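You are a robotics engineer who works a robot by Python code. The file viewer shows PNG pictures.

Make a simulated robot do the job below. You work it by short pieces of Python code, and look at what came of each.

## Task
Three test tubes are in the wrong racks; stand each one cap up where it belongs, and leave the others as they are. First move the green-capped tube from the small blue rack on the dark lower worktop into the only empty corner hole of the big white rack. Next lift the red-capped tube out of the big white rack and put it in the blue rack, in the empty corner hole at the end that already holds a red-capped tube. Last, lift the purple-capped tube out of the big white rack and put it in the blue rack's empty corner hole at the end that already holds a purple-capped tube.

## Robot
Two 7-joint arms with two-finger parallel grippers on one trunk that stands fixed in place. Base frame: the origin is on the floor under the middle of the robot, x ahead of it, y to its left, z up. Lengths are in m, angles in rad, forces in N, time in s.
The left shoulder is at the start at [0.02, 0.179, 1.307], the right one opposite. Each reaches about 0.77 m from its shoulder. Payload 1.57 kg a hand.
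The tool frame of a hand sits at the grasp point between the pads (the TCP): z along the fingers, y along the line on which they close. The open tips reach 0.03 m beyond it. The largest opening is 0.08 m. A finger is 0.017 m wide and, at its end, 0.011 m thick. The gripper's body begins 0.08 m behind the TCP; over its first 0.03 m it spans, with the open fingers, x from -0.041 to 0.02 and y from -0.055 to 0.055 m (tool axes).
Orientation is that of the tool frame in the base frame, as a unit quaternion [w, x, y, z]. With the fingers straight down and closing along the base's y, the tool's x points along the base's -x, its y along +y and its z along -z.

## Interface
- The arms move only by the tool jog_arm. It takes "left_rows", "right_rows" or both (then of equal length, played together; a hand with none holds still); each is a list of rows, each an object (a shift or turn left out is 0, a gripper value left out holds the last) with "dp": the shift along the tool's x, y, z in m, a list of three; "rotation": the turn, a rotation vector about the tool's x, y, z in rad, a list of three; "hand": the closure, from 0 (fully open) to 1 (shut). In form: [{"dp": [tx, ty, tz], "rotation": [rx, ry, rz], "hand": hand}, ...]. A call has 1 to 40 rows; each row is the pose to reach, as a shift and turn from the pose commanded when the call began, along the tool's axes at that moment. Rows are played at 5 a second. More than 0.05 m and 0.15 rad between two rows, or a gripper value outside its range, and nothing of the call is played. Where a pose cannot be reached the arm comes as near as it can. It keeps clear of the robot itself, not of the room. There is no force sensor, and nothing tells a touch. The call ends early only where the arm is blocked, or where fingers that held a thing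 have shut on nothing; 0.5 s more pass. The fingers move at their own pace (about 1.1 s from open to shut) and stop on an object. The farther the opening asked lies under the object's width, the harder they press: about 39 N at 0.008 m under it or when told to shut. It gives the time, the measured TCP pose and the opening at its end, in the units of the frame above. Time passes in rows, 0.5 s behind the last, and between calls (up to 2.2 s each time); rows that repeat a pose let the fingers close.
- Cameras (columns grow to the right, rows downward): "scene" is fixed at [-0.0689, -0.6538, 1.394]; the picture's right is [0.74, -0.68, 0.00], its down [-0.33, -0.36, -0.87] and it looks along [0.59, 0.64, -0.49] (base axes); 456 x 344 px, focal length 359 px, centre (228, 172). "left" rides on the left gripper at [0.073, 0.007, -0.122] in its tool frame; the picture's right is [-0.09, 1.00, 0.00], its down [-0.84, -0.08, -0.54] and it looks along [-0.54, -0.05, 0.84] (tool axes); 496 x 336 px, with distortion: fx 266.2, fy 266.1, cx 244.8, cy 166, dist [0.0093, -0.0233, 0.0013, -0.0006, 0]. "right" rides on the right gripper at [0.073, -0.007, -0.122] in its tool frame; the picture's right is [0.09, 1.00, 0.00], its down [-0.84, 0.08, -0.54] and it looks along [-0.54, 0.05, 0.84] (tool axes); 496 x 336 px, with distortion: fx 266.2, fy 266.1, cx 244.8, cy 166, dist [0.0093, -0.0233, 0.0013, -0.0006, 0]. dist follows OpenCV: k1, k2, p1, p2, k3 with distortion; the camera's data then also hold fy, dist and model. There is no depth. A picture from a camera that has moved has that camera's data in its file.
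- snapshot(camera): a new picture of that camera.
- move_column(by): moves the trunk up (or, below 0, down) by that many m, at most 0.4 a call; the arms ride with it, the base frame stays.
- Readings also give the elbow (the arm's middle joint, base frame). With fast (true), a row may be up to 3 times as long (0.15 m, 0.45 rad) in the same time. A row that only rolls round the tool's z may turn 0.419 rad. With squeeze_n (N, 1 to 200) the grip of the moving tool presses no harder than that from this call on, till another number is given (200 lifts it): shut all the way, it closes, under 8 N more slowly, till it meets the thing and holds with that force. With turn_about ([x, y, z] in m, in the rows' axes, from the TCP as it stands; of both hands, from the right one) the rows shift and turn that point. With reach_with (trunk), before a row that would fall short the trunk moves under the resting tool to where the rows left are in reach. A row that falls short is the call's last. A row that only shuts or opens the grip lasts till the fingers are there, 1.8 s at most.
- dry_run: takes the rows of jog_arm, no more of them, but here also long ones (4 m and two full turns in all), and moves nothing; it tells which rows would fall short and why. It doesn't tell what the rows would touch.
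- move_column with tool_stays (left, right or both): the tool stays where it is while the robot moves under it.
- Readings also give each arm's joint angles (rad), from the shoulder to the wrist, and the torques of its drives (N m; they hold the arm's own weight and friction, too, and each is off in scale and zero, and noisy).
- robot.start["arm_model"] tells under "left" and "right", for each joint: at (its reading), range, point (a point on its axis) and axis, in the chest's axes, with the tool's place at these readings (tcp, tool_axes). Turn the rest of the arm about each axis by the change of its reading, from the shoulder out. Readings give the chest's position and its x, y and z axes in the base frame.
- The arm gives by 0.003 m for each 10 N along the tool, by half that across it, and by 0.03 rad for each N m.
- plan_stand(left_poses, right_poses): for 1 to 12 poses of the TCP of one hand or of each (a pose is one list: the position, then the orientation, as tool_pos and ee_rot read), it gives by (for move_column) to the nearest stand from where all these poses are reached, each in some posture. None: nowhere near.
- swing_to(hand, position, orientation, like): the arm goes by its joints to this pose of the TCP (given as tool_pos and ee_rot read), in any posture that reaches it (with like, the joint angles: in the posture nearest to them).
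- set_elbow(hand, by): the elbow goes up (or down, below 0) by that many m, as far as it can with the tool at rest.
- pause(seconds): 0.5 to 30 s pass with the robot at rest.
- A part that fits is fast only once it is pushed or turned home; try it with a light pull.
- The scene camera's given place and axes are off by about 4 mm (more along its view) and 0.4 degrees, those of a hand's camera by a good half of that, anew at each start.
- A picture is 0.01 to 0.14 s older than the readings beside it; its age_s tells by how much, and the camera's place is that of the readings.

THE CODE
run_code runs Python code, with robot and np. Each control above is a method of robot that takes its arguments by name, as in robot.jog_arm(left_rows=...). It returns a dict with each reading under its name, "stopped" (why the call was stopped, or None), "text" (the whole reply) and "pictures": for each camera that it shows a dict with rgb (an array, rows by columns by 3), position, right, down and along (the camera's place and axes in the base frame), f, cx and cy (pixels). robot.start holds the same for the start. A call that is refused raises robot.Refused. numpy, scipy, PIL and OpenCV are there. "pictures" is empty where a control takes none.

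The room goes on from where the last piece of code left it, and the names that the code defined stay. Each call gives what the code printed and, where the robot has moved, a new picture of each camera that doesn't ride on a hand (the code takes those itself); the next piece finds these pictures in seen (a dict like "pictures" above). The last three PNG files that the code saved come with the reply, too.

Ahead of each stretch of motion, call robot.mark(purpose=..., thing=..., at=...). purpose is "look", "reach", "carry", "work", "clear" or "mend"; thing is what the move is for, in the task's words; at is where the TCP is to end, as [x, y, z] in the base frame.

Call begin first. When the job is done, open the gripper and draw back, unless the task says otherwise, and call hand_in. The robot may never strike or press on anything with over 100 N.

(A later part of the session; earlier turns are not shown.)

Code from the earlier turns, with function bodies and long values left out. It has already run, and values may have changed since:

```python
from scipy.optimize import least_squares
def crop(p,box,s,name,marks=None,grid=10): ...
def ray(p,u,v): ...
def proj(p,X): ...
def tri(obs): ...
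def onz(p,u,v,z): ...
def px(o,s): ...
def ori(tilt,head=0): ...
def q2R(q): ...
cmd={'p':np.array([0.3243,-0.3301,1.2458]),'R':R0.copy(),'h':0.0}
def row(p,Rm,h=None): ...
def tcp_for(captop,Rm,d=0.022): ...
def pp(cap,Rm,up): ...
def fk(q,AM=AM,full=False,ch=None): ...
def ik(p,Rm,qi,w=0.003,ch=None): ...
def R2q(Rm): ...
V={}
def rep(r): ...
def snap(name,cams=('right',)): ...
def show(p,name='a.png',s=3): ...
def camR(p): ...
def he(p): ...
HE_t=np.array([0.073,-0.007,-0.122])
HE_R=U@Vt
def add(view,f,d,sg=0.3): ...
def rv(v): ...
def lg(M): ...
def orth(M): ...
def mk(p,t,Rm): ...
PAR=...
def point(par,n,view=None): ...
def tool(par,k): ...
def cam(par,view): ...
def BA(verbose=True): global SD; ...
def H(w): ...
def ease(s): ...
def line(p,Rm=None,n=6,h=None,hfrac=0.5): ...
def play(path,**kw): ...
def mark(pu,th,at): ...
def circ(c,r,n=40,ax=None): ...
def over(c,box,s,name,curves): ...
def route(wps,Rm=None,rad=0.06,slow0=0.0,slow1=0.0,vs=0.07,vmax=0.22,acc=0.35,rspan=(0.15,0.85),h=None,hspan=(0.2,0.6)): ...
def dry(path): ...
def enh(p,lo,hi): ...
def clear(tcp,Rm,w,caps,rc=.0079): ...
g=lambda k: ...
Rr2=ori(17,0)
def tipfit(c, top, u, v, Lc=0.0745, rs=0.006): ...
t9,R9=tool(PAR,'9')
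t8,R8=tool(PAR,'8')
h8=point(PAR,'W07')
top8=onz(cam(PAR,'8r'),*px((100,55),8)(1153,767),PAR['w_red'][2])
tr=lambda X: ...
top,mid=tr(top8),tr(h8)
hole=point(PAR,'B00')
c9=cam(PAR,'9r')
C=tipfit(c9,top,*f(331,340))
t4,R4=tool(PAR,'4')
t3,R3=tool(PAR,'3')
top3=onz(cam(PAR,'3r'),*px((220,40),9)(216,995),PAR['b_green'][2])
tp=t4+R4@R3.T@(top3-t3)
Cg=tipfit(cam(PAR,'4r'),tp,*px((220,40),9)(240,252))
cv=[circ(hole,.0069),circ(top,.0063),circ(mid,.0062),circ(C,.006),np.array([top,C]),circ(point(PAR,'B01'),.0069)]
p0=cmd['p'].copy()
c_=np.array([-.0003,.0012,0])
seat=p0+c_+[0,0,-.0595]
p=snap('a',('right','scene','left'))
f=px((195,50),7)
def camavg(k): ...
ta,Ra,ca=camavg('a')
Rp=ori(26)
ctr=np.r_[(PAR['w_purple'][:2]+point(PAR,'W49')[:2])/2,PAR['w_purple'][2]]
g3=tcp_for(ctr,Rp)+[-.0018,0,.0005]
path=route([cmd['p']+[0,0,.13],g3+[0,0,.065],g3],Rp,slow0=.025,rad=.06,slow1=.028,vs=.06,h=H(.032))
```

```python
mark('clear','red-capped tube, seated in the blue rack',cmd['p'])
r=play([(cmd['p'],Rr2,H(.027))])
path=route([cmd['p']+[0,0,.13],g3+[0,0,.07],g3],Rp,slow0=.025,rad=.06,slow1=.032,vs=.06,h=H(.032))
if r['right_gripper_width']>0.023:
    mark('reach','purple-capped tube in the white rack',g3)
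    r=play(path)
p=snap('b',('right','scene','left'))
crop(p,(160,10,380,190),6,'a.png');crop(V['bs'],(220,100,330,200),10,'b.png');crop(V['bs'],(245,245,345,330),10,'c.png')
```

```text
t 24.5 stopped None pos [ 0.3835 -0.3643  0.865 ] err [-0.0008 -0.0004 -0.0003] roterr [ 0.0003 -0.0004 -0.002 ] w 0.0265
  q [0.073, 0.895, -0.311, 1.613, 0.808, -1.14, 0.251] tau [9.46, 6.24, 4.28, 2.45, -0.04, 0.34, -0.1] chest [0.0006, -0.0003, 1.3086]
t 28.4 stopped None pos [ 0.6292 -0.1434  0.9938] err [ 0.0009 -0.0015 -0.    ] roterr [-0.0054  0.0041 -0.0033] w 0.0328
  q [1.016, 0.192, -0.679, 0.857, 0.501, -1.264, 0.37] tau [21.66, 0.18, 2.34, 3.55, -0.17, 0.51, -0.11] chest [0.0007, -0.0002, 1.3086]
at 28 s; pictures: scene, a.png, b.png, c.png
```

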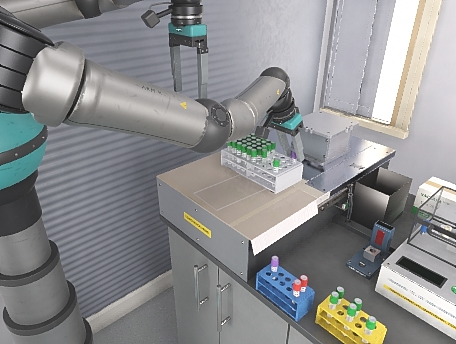

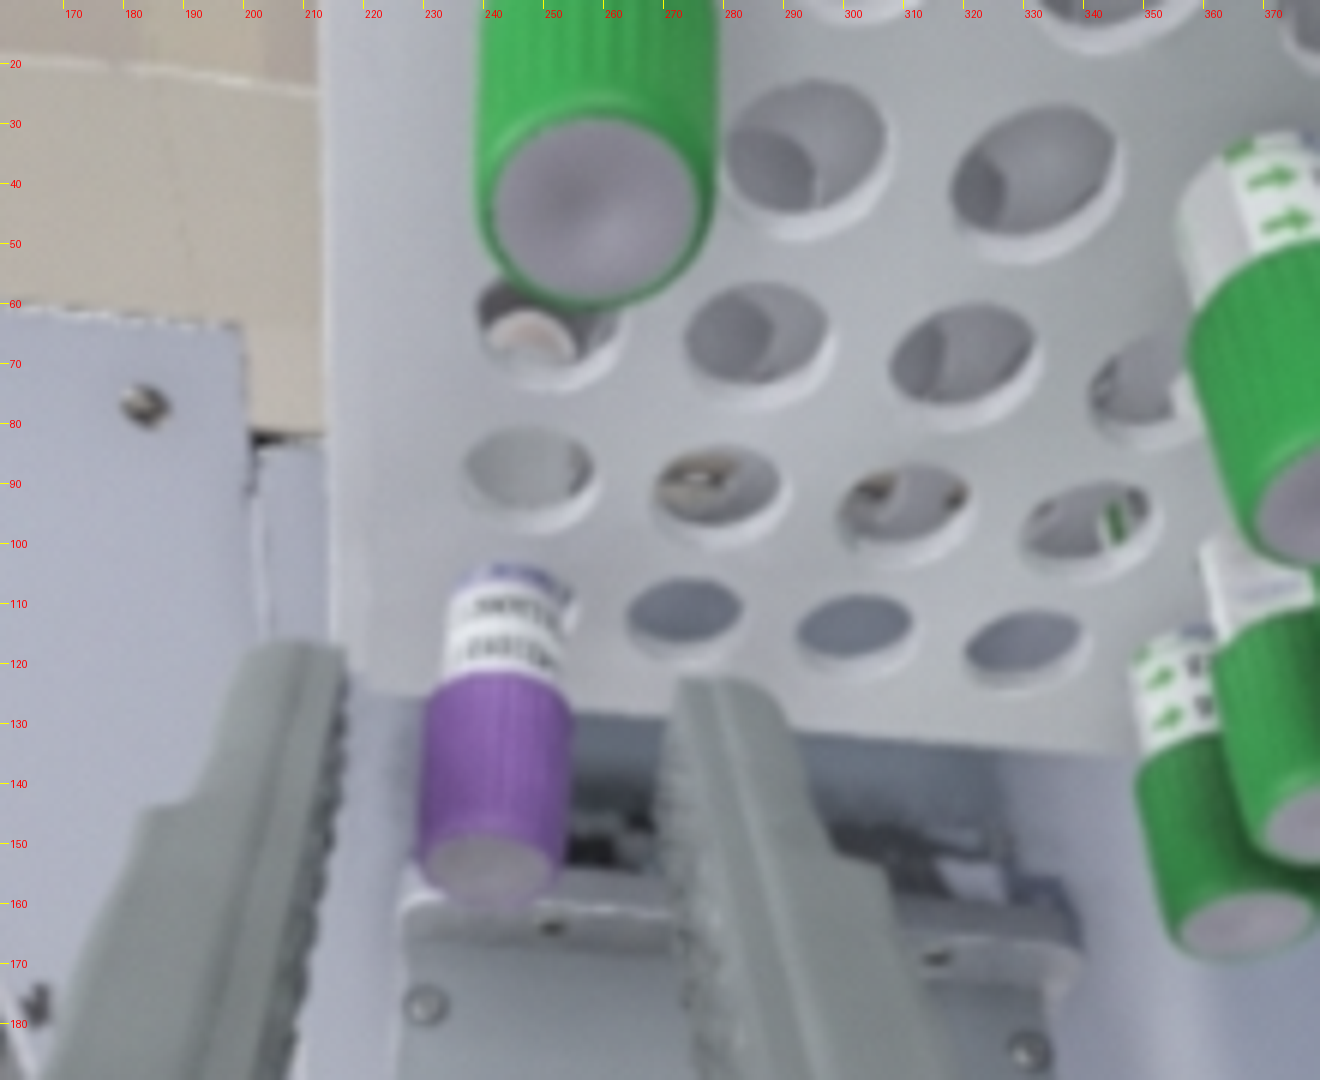

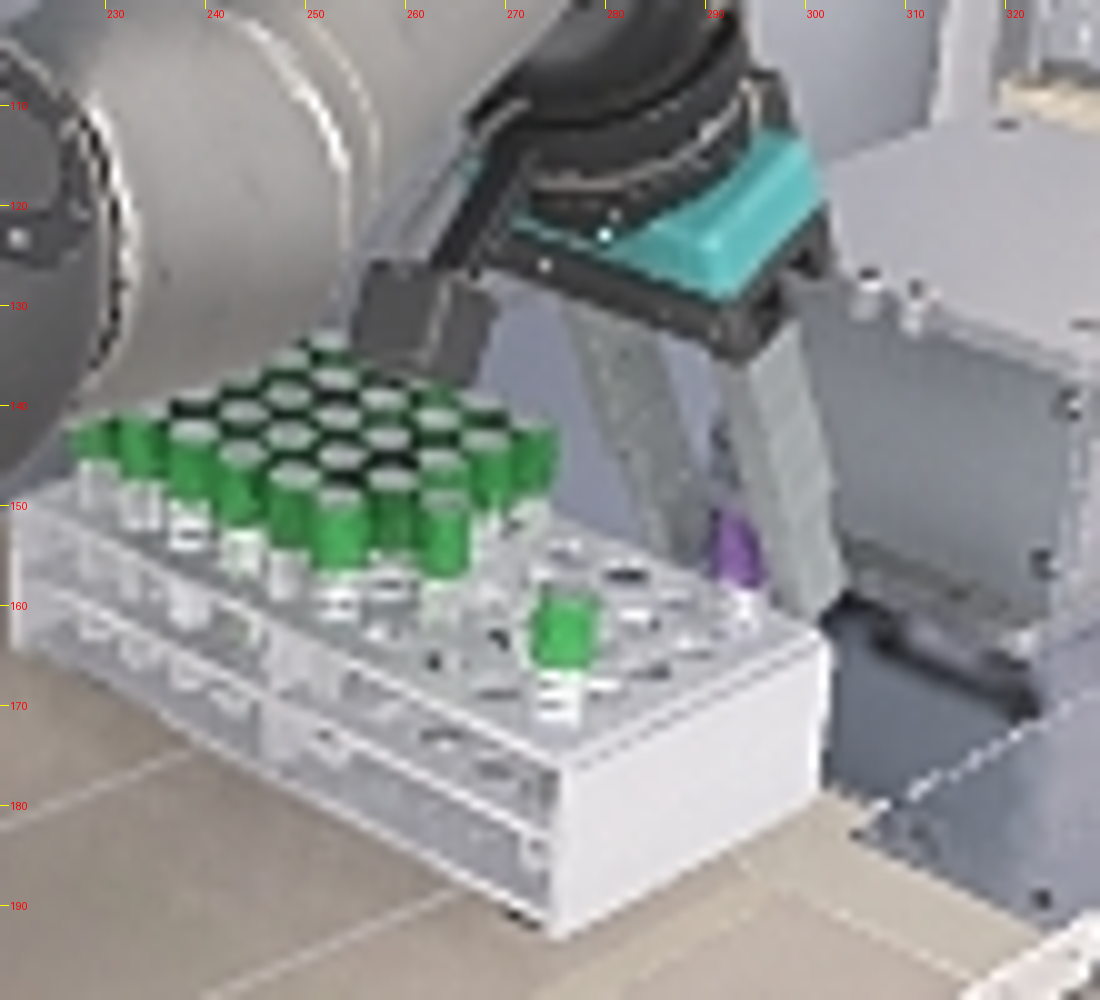

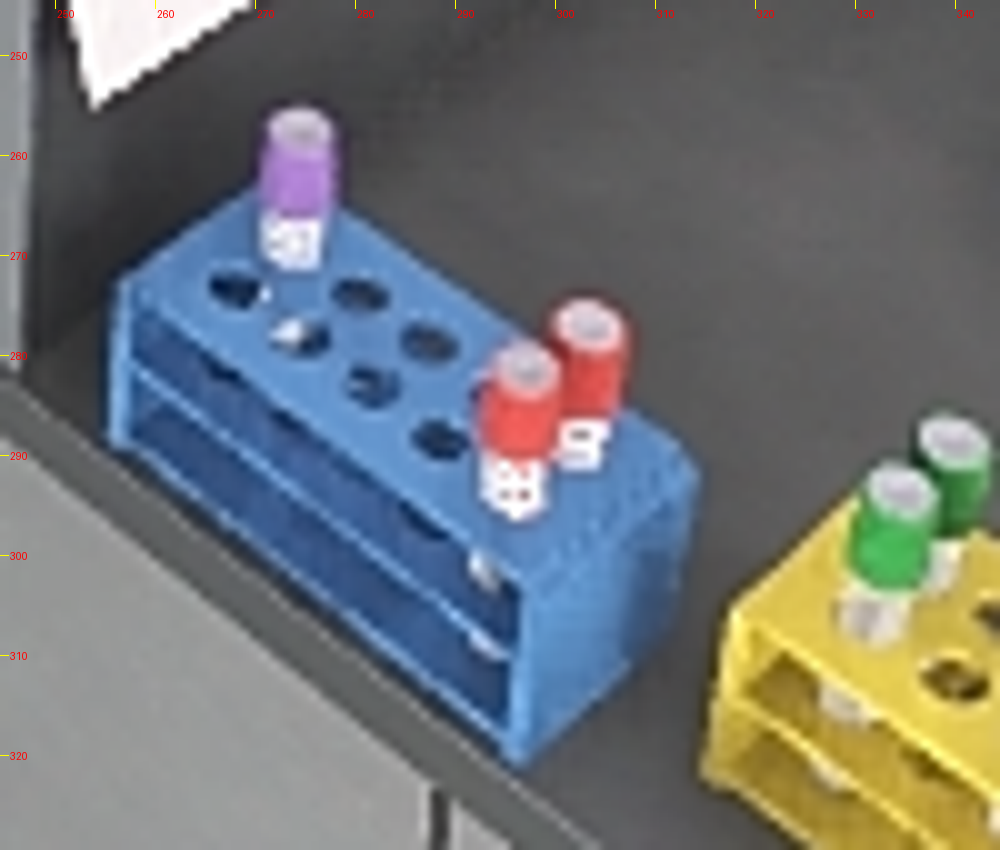

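```python
mark('reach','purple-capped tube in the white rack',g3)
r=play([(g3,Rp,1.0)],squeeze_n=18)
p=snap('c',('right','scene','left'))
crop(p,(160,10,380,190),6,'a.png')
```

```text
t 30.1 stopped None pos [ 0.6291 -0.1429  0.9942] err [ 0.0008 -0.001   0.0004] roterr [ 0.0009 -0.0042 -0.0039] w 0.015
  q [1.011, 0.197, -0.677, 0.871, 0.503, -1.262, 0.372] tau [21.65, 0.41, 2.53, 3.42, -0.16, 0.53, -0.14] chest [0.0006, -0.0003, 1.3086]
at 30 s; pictures: scene, a.png
```

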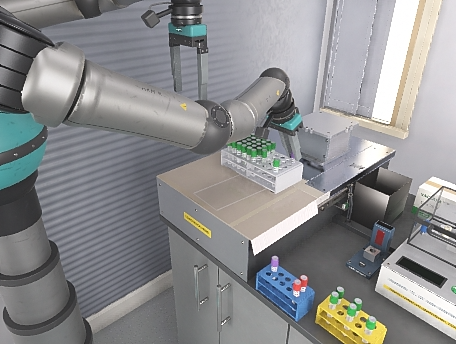

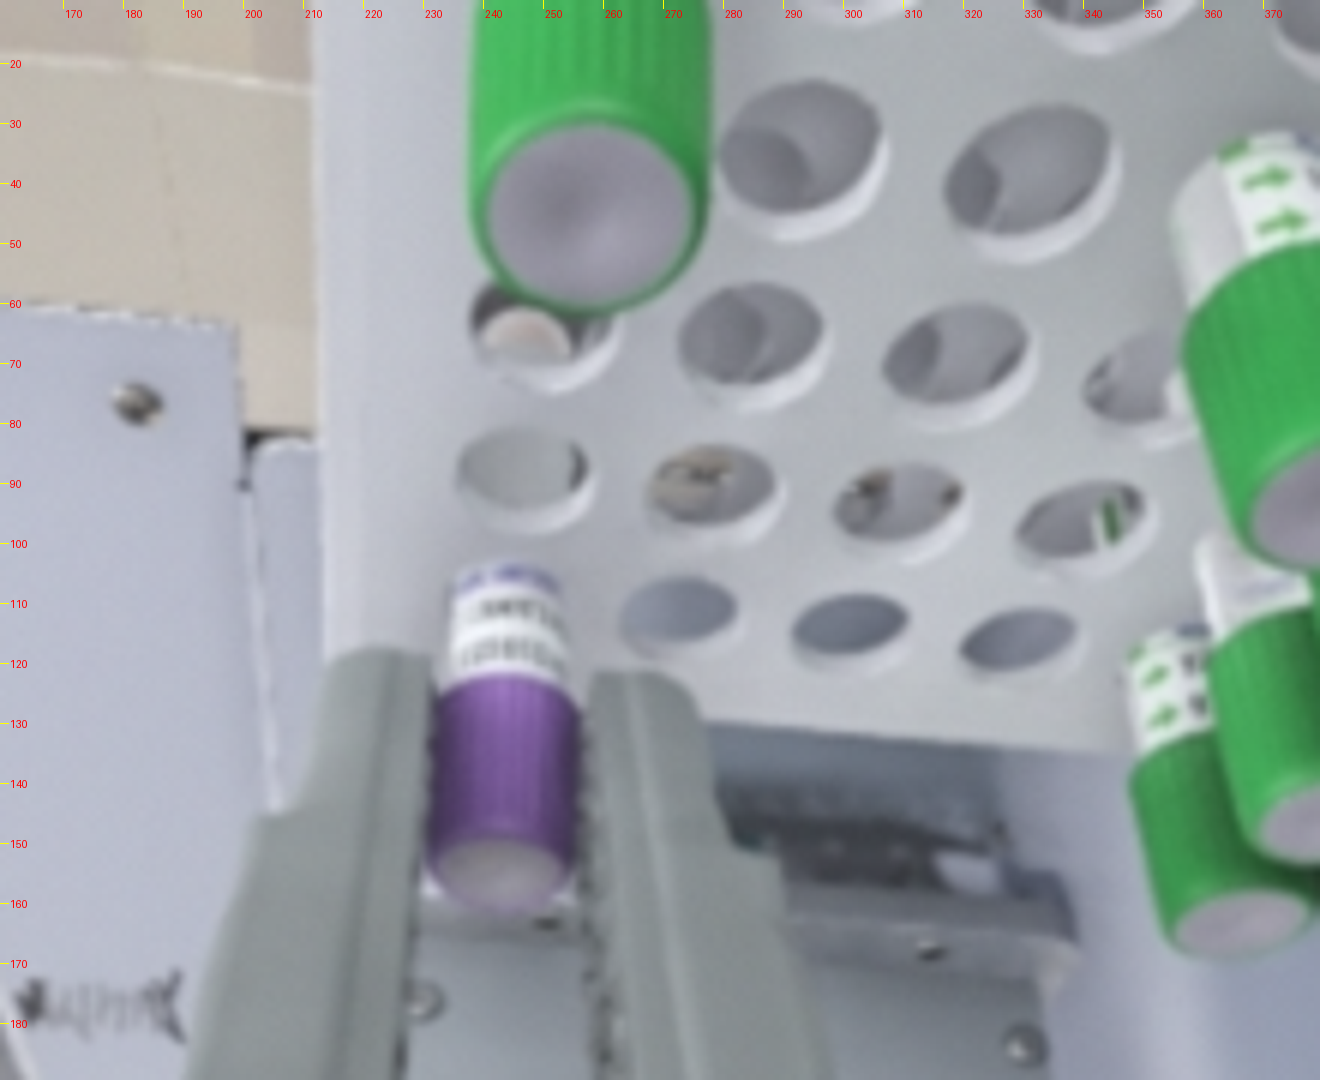

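```python
f=px((160,10),6)
add('cr',f,{'W18':(803,160),'W17':(1032,183),'W28':(754,346),'W27':(959,366),'W39':(526,481),'W38':(715,496),'W37':(902,512),'W36':(1087,529),'W48':(681,618),'W47':(852,634),'W46':(1021,648),'w_g45':(1241,923)},.5)
BA()
tc,Rc=tool(PAR,'c');cc=cam(PAR,'cr')
hc=point(PAR,'W49');topc=onz(cc,*f(500,872),PAR['w_purple'][2]);print('top-h',topc-hc,'tool-cmd',tc-cmd['p'],lg(Rc@Rp.T),'in tool',Rc.T@(hc-tc),Rc.T@(topc-tc))
for k in ['her','B','W','w_purple']: print(k,PAR[k],SD[k])
seat=point(PAR,'B04')+[0,.001,0]-Rp@Rc.T@(hc-tc);hov=seat+[0,0,.061];print(seat)
path=route([cmd['p']+[0,0,.115],hov+[0,0,.125],hov],Rp,slow0=.055,rad=.06,slow1=.025)
print(np.array([a[0] for a in path]))
if dry(path):
    mark('carry','purple-capped tube to the blue rack corner hole at the purple end',seat)
    r=play(path)
    p=snap('d',('right','scene','left'))
    crop(p,(120,10,340,175),6,'a.png');crop(V['ds'],(235,205,335,310),10,'b.png');show(p,'c.png')
```

```text
cost 61.99709453820963 n 541 156
  out ('1r', 'Ftip-+', array([-1.36,  0.35]), 0.6)
  out ('2r', 'Ftip+-', array([1.58, 0.32]), 0.7)
top-h [0.0024 0.0005 0.0335] tool-cmd [-0.     -0.0002 -0.0002] [ 0.0013 -0.0037 -0.0036] in tool [ 0.0086 -0.0003  0.0443] [-0.0083  0.0003  0.0153]
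her [-0.0004  0.0003 -0.0001 -0.0023 -0.002  -0.0029] [0.0004 0.0002 0.0007 0.0013 0.0018 0.0016]
B [ 0.3917 -0.3652  0.8193 -0.003   0.0184  0.0191] [0.0007 0.0004 0.0009 0.0027 0.0002 0.0001]
W [ 0.5677  0.0294  0.95   -0.0026  0.0182  0.0191] [0.0008 0.001  0.0009 0.0026 0.0001 0.0001]
w_purple [ 0.6401 -0.1418  0.9835] [0.001  0.0005 0.001 ]
[ 0.3802 -0.2876  0.8629]
[[ 0.6283 -0.1419  1.0015]
 [ 0.6283 -0.1419  1.0149]
 [ 0.6283 -0.1419  1.0284]
 [ 0.6283 -0.1419  1.0418]
 [ 0.6281 -0.1421  1.0567]
 [ 0.6222 -0.1455  1.0816]
 [ 0.5942 -0.1619  1.0986]
 [ 0.5583 -0.183   1.0919]
 [ 0.5227 -0.2039  1.0833]
 [ 0.487  -0.2249  1.0747]
 [ 0.4514 -0.2458  1.0661]
 [ 0.4161 -0.2665  1.0561]
 [ 0.3885 -0.2827  1.0296]
 [ 0.3802 -0.2875  0.9908]
 [ 0.3802 -0.2876  0.9617]
 [ 0.3802 -0.2876  0.945 ]
 [ 0.3802 -0.2876  0.9316]
 [ 0.3802 -0.2876  0.9239]]
every row is in reach
t 34.1 stopped None pos [ 0.3812 -0.2871  0.9231] err [ 0.001   0.0005 -0.0008] roterr [0.     0.0021 0.    ] w 0.015
  q [-0.024, 0.881, -0.276, 2.011, 0.6, -1.239, 0.541] tau [7.61, 4.97, 4.04, 2.8, -0.22, 0.43, -0.09] chest [-0.0003, -0.0004, 1.3074]
at 34 s; pictures: scene, a.png, b.png, c.png
```

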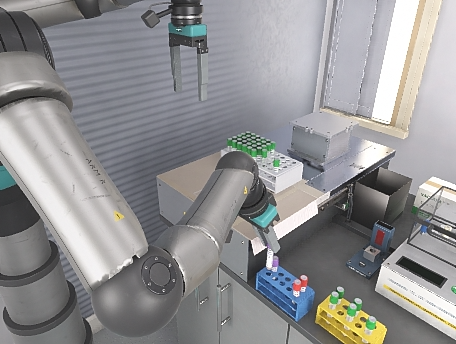

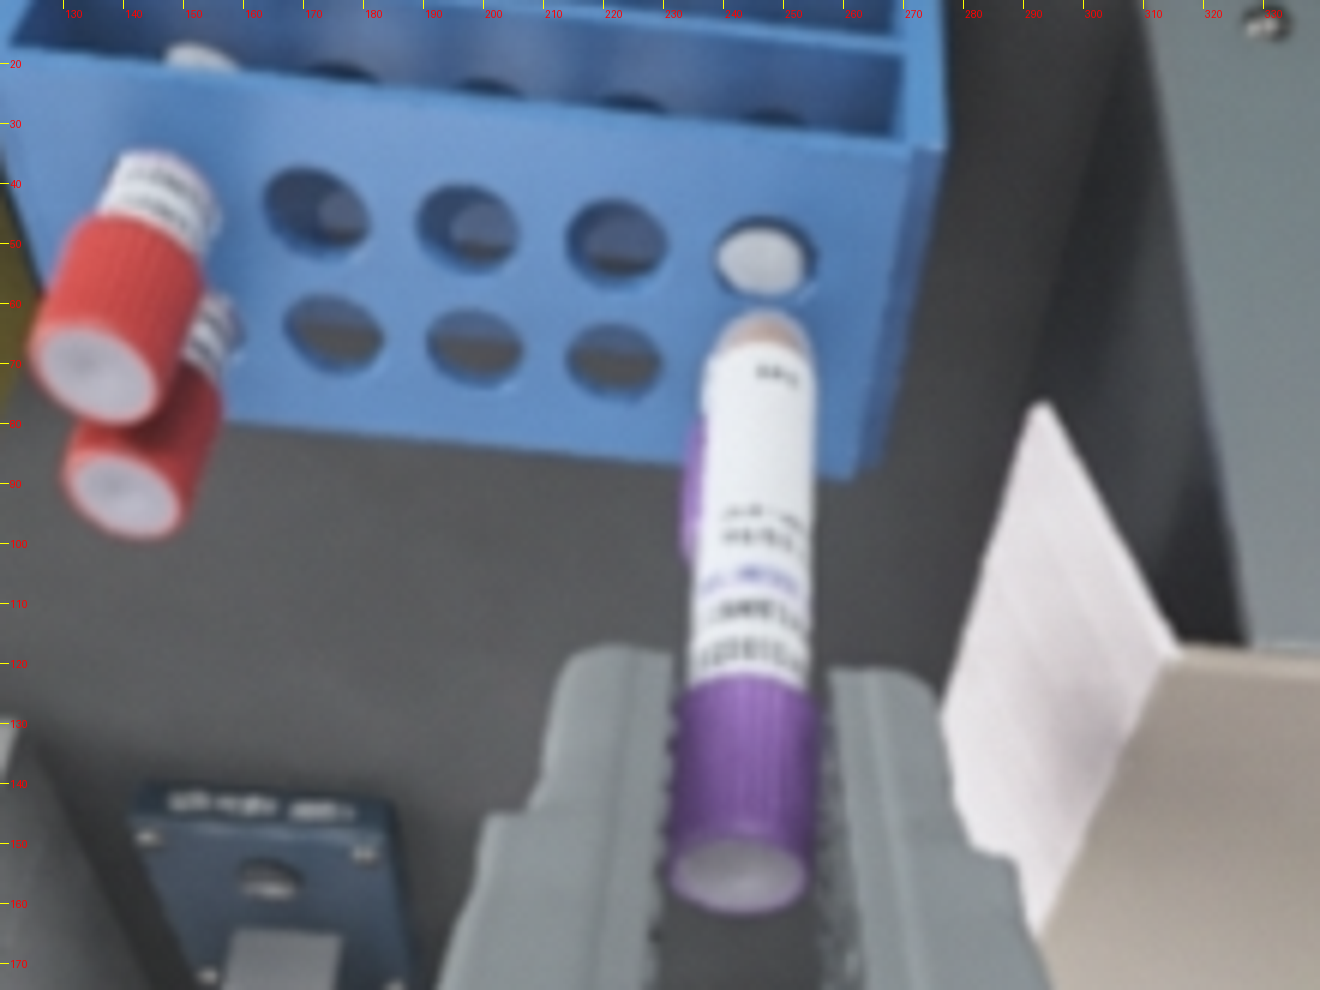

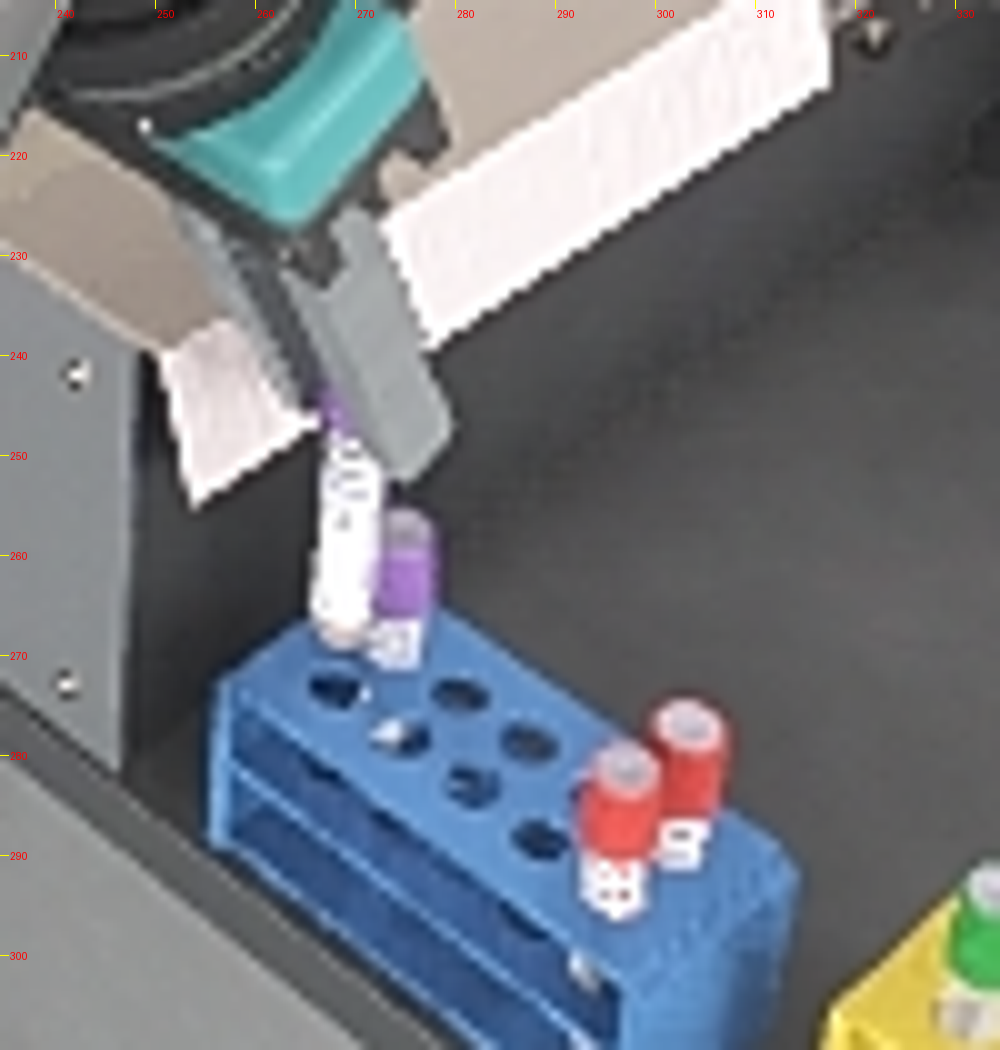

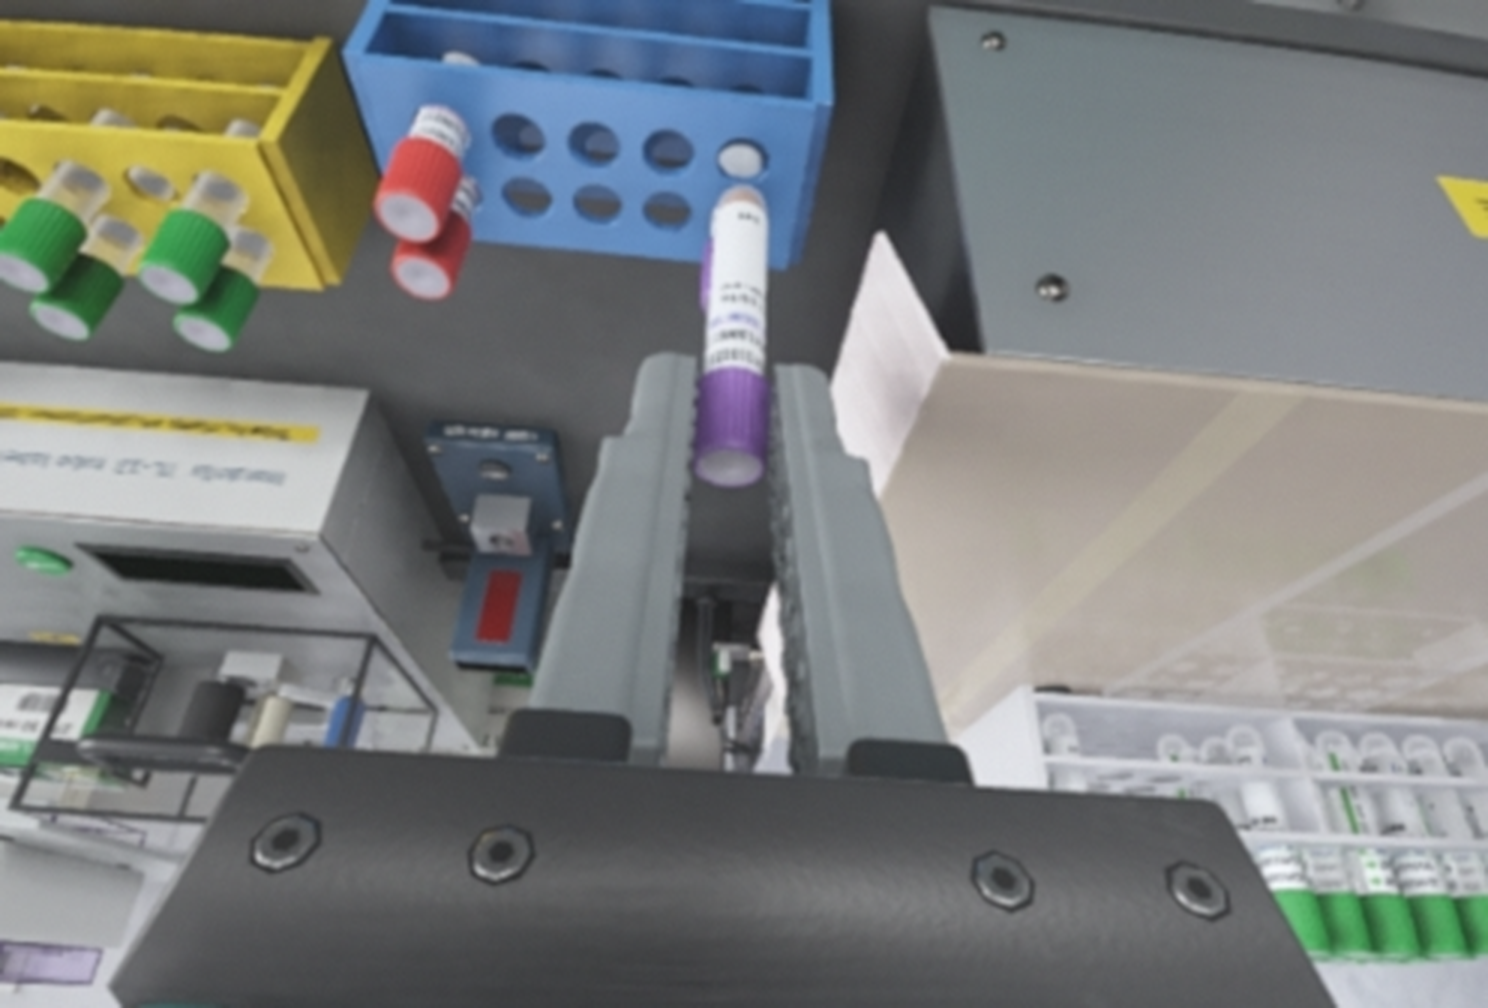

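```python
f=px((120,10),6)
ob={'B01':(317,213),'B02':(468,229),'B03':(617,244),'B04':(766,260),'B11':(334,333),'B12':(475,348),'B13':(614,363)}
td,Rd,cd=camavg('d');h=PAR['her']
def unpack(x):
    t=td+x[:3];Rm=rv(x[3:6])@Rd;par=dict(PAR);par['B']=PAR['B']+[x[6],x[7],0,x[8],0,0]
    return t,Rm,par,mk(V['dr'],t+Rm@(HE_t+h[:3]),Rm@rv(h[3:])@HE_R)
def e(x):
    t,Rm,par,c=unpack(x)
    a=(proj(c,np.array([point(par,n) for n in ob]))-[f(*v) for v in ob.values()]).ravel()/.3
    b=(proj(c,np.array([PAR[n] for n in['paper','unit_nr','sc1','sc2']]))-[f(1042,398),f(1183,648),f(148,837),f(365,853)]).ravel()/1.
    return np.r_[a,b,x[:3]/.0006,x[3:6]/.0015,x[6:8]/.002,x[8]/.02]
s=least_squares(e,np.zeros(9),x_scale=.001);print(s.x,s.fun[:22].round(1))
t,Rm,par,c=unpack(s.x);hole=point(par,'B04')
tr=lambda X:t+Rm@Rc.T@(X-tc)
top,mid=tr(topc),tr(hc);C=tipfit(c,top,*f(760,310))
print('tool-cmd',t-cmd['p'],lg(Rm@Rp.T));print(top-hole,mid-hole,C-hole,'nbr',PAR['b_purple']-hole)
cv=[circ(hole,.0069),circ(top,.0063),circ(mid,.0062),circ(C,.006),np.array([top,C]),circ(point(par,'B03'),.0069),circ(PAR['b_purple'],.0063)]
over(c,(215,35,285,165),9,'a.png',cv)
over(cam(PAR,'ds'),(245,230,290,285),20,'b.png',cv)
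over(cam(PAR,'dl'),(45,40,105,85),20,'c.png',cv)
```

```text
[ 0.     -0.0001  0.0002 -0.0003 -0.0004 -0.0001 -0.0001  0.0014 -0.0043] [-0.5 -0.4 -0.3 -0.3  0.2  0.3 -0.4  0.3  0.5  0.3  0.2  0.   0.3 -0.3 -0.2  0.1  0.4 -0.2 -0.1  0.4 -0.6  0.5]
tool-cmd [-0.      0.0008 -0.0011] [-0.0003  0.003  -0.0017]
[0.0022 0.0009 0.0933] [-0.0004  0.0003  0.0598] [0.0007 0.0001 0.0188] nbr [ 0.0169 -0.0012  0.0347]
at 34 s; pictures: a.png, b.png, c.png
```

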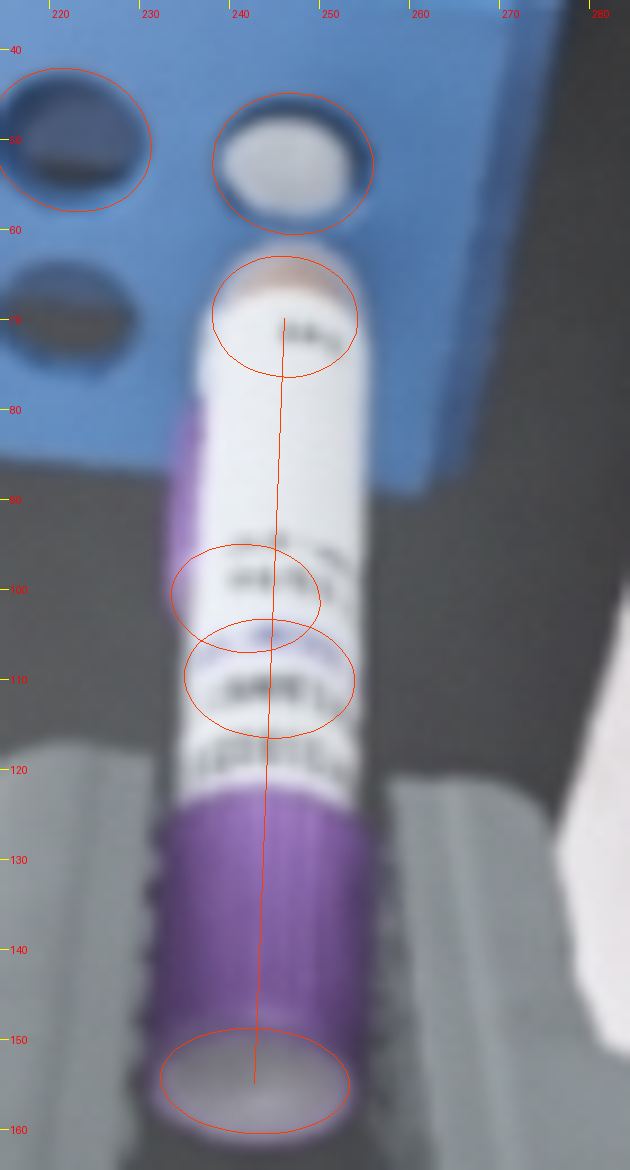

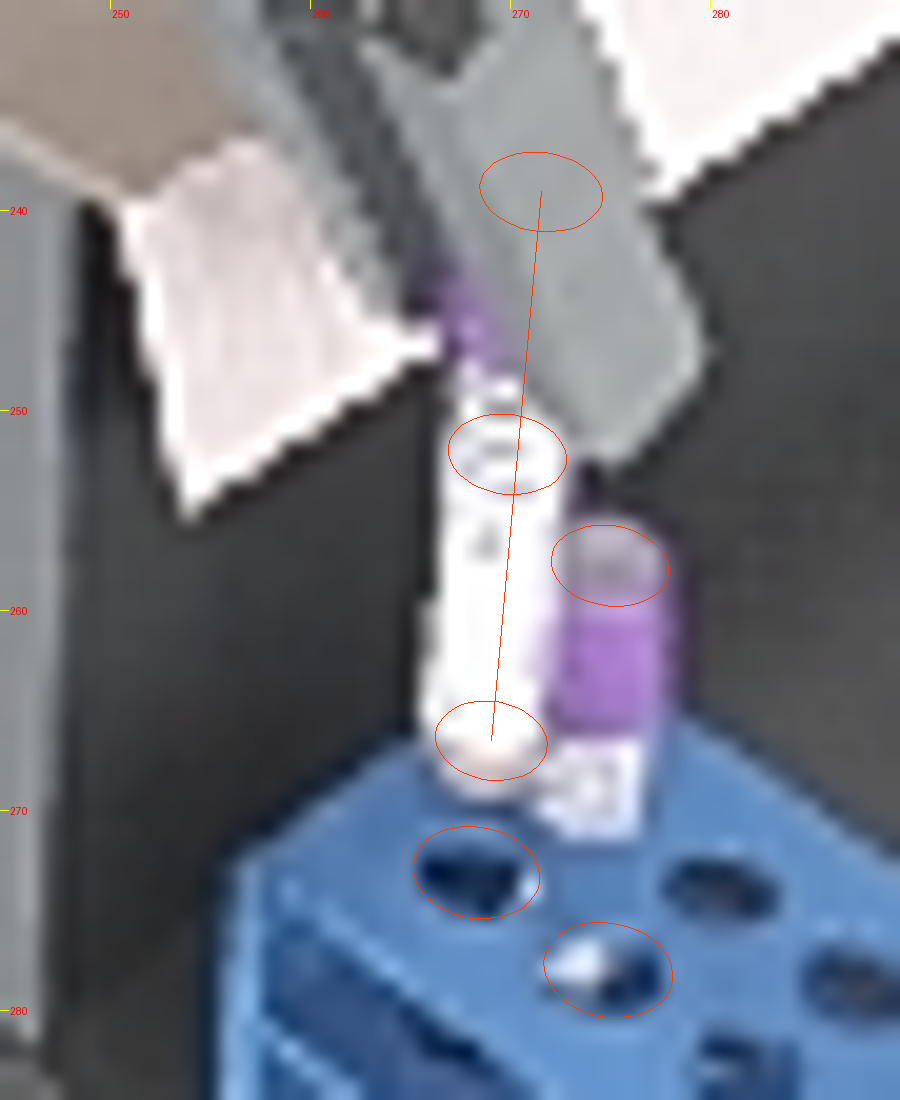

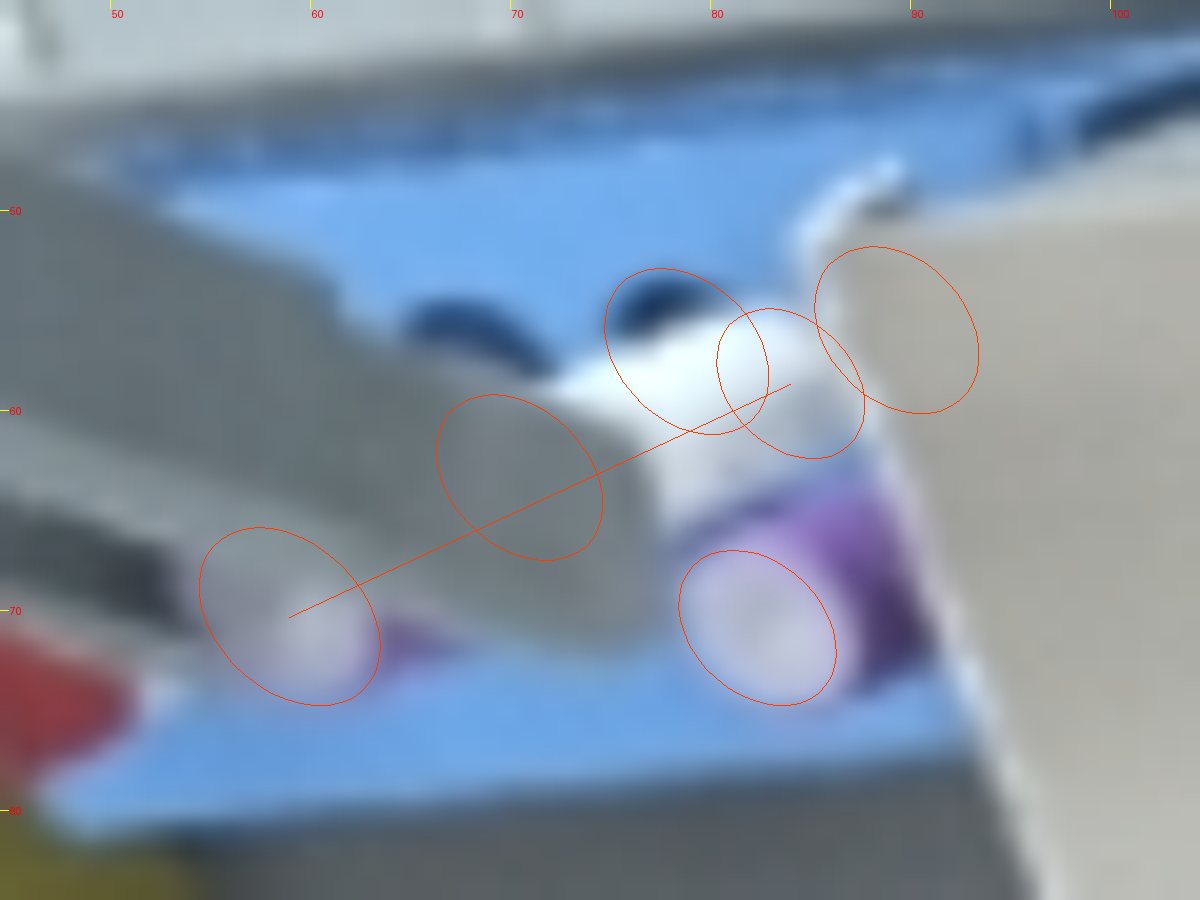

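```python
Rp2=ori(26.8);p0=cmd['p'].copy()
loc=Rm.T@(C-t);c_=(Rp@loc-Rp2@loc)+[0,-.0003,0];print(c_)
seat=p0+c_+[0,0,-.0590]
mark('carry','purple-capped tube into the blue rack corner hole at the purple end',seat)
r=play([(p0+c_+[0,0,-z],Rp2,None) for z in [.003,.009,.015,.021,.028,.035,.041,.047,.052,.0565,.059]])
p=snap('e',('right','scene','left'))
crop(p,(110,50,340,215),6,'a.png');crop(V['es'],(235,225,335,330),10,'b.png');show(p,'c.png')
```

```text
[-0.0012 -0.0003 -0.0002]
t 36.6 stopped None pos [ 0.378  -0.2869  0.8642] err [-0.001   0.001  -0.0005] roterr [ 0.0005  0.0016 -0.0019] w 0.015
  q [-0.058, 0.799, -0.333, 1.85, 0.504, -1.07, 0.497] tau [7.12, 4.72, 3.87, 3.04, -0.18, 0.54, -0.07] chest [-0.0003, -0.0004, 1.3074]
at 37 s; pictures: scene, a.png, b.png, c.png
```

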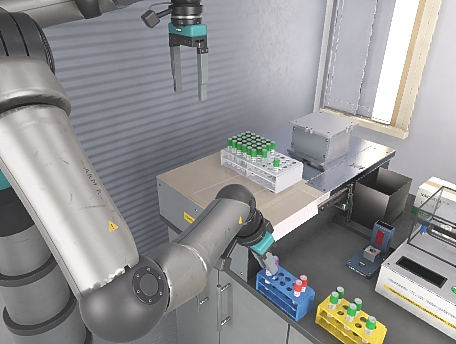

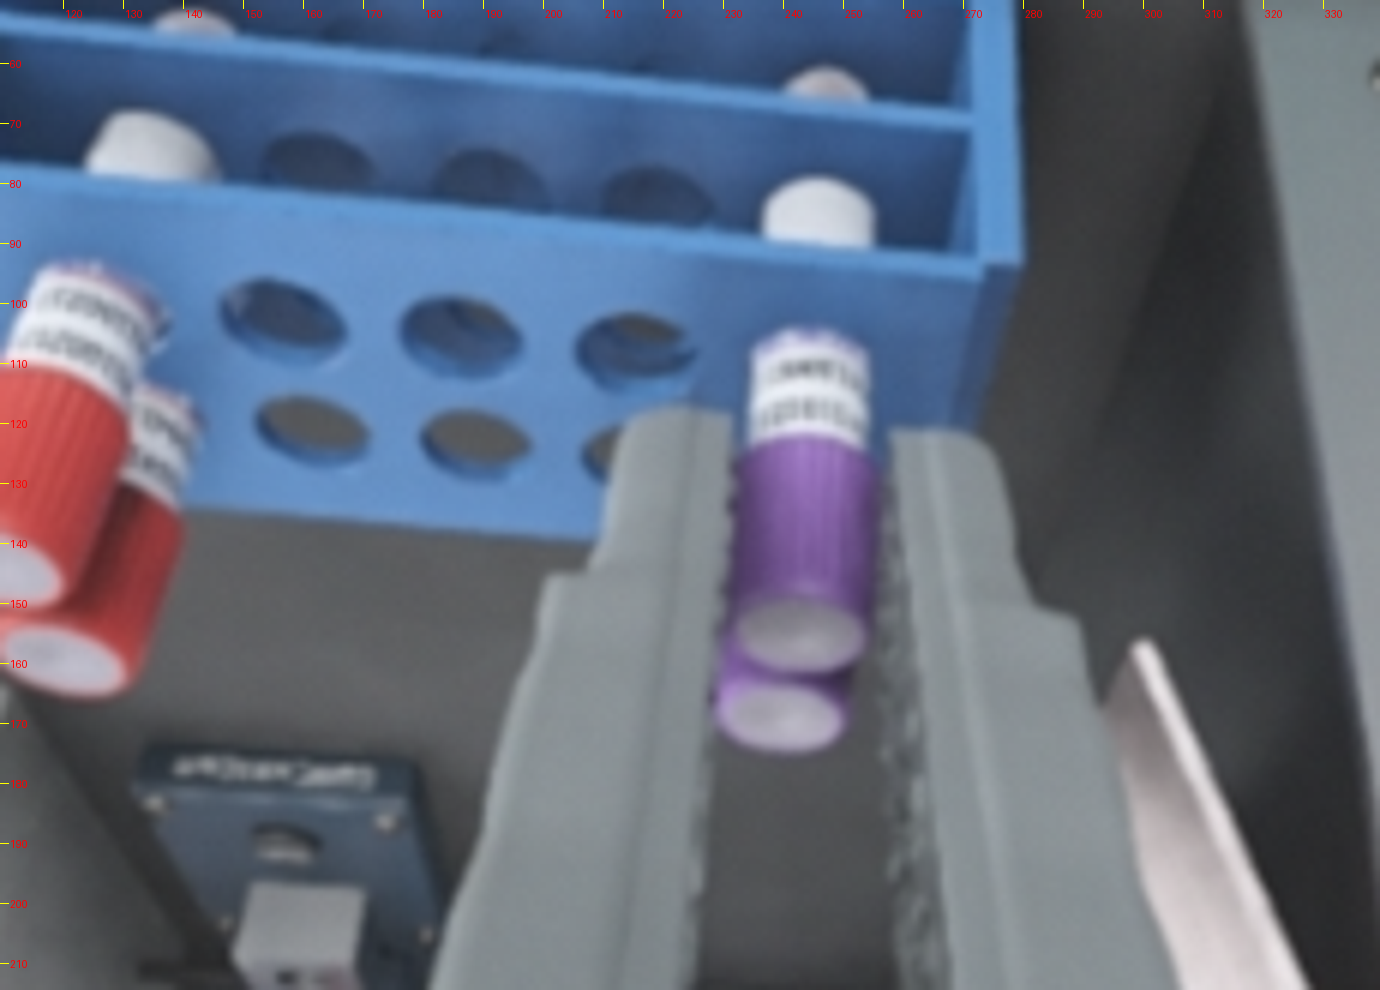

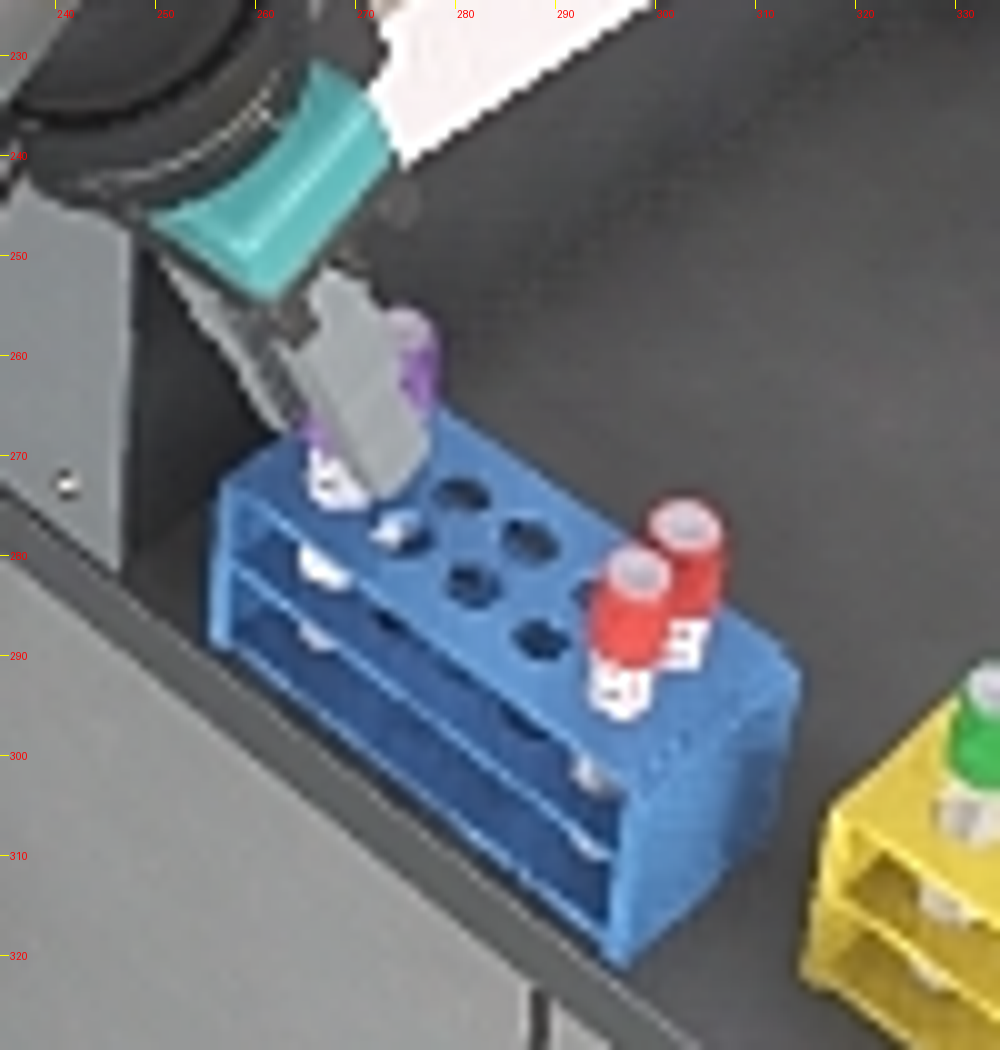

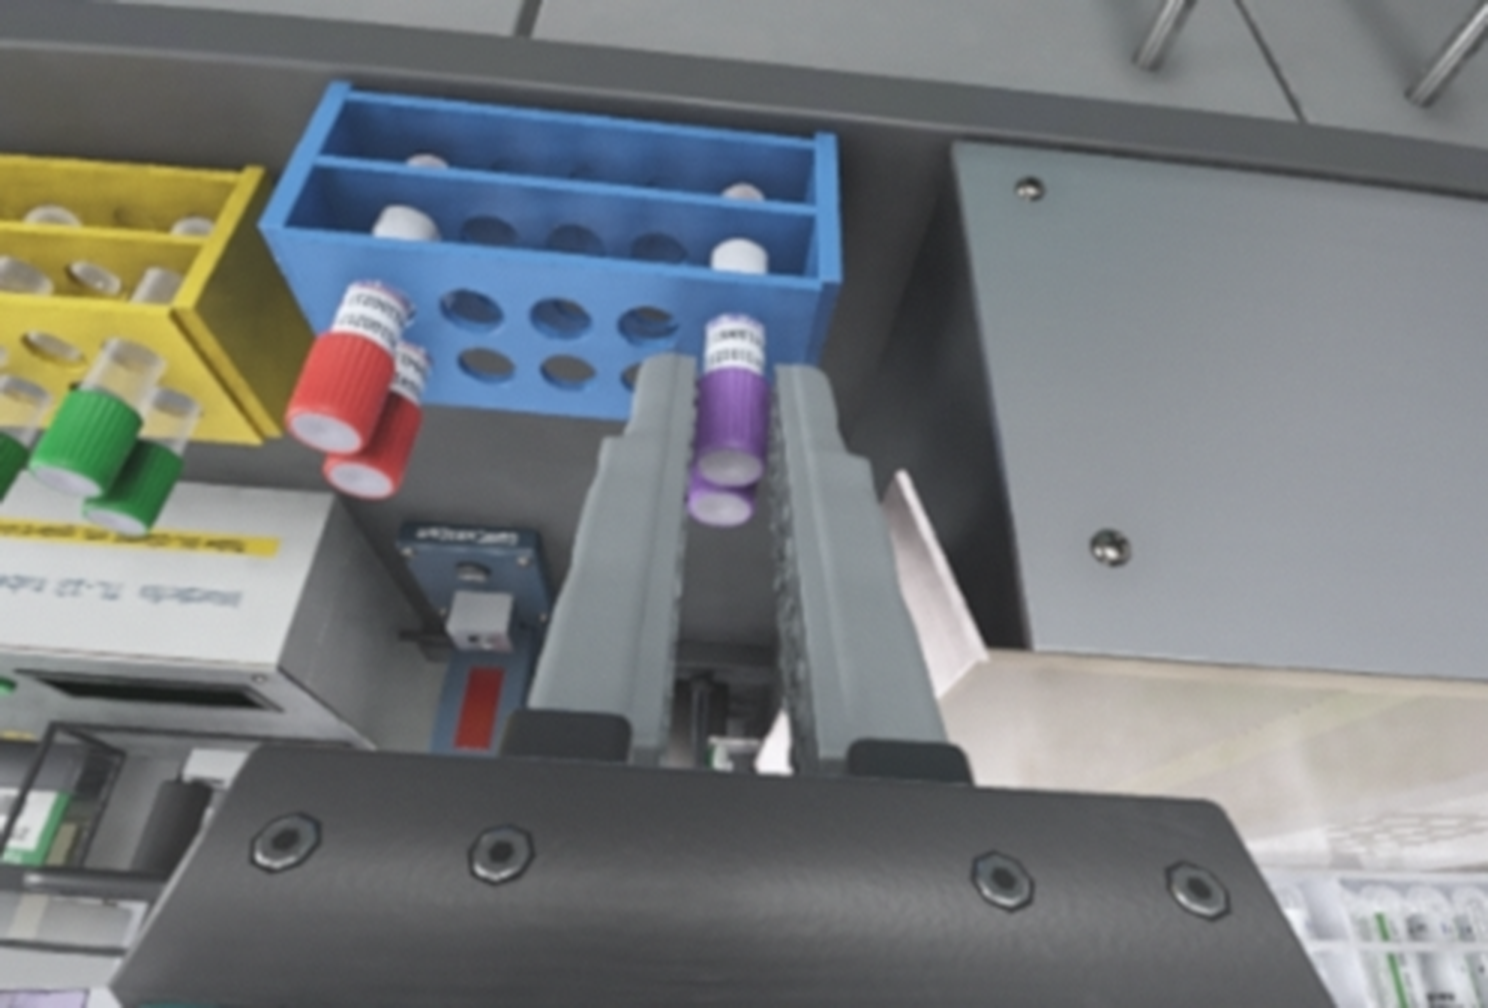

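```python
end=np.array([.345,-.335,.99])
mark('clear','purple-capped tube, seated in the blue rack',end)
r=play([(cmd['p'],Rp2,H(.0208))])
if r['right_gripper_width']>0.0185:
    path=route([cmd['p']+[-.018,0,.06],end],ori(20),slow0=.03,rad=.03,vs=.06,vmax=.12,h=0.0,hspan=(.5,.95),rspan=(.3,.95))
    r=play(path)
p=snap('f',('right','scene','left'))
show(p,'a.png');crop(V['fs'],(210,120,400,344),6,'b.png');crop(V['fl'],(0,20,310,240),5,'c.png')
```

```text
t 37.4 stopped None pos [ 0.3779 -0.2869  0.8641] err [-0.0011  0.001  -0.0006] roterr [ 0.0005  0.0016 -0.0019] w 0.021
  q [-0.058, 0.798, -0.333, 1.85, 0.504, -1.07, 0.497] tau [7.55, 5.09, 3.9, 2.8, -0.17, 0.45, -0.11] chest [-0.0003, -0.0004, 1.3074]
t 39.8 stopped None pos [ 0.3447 -0.3353  0.9893] err [-0.0003 -0.0003 -0.0007] roterr [-0.0016 -0.0026 -0.0023] w 0.0801
  q [-0.188, 1.145, 0.0, 2.138, 0.935, -1.326, 0.531] tau [7.37, 6.43, 4.86, 1.76, -0.12, 0.22, -0.04] chest [-0.0003, -0.0004, 1.3074]
at 40 s; pictures: scene, a.png, b.png, c.png
```

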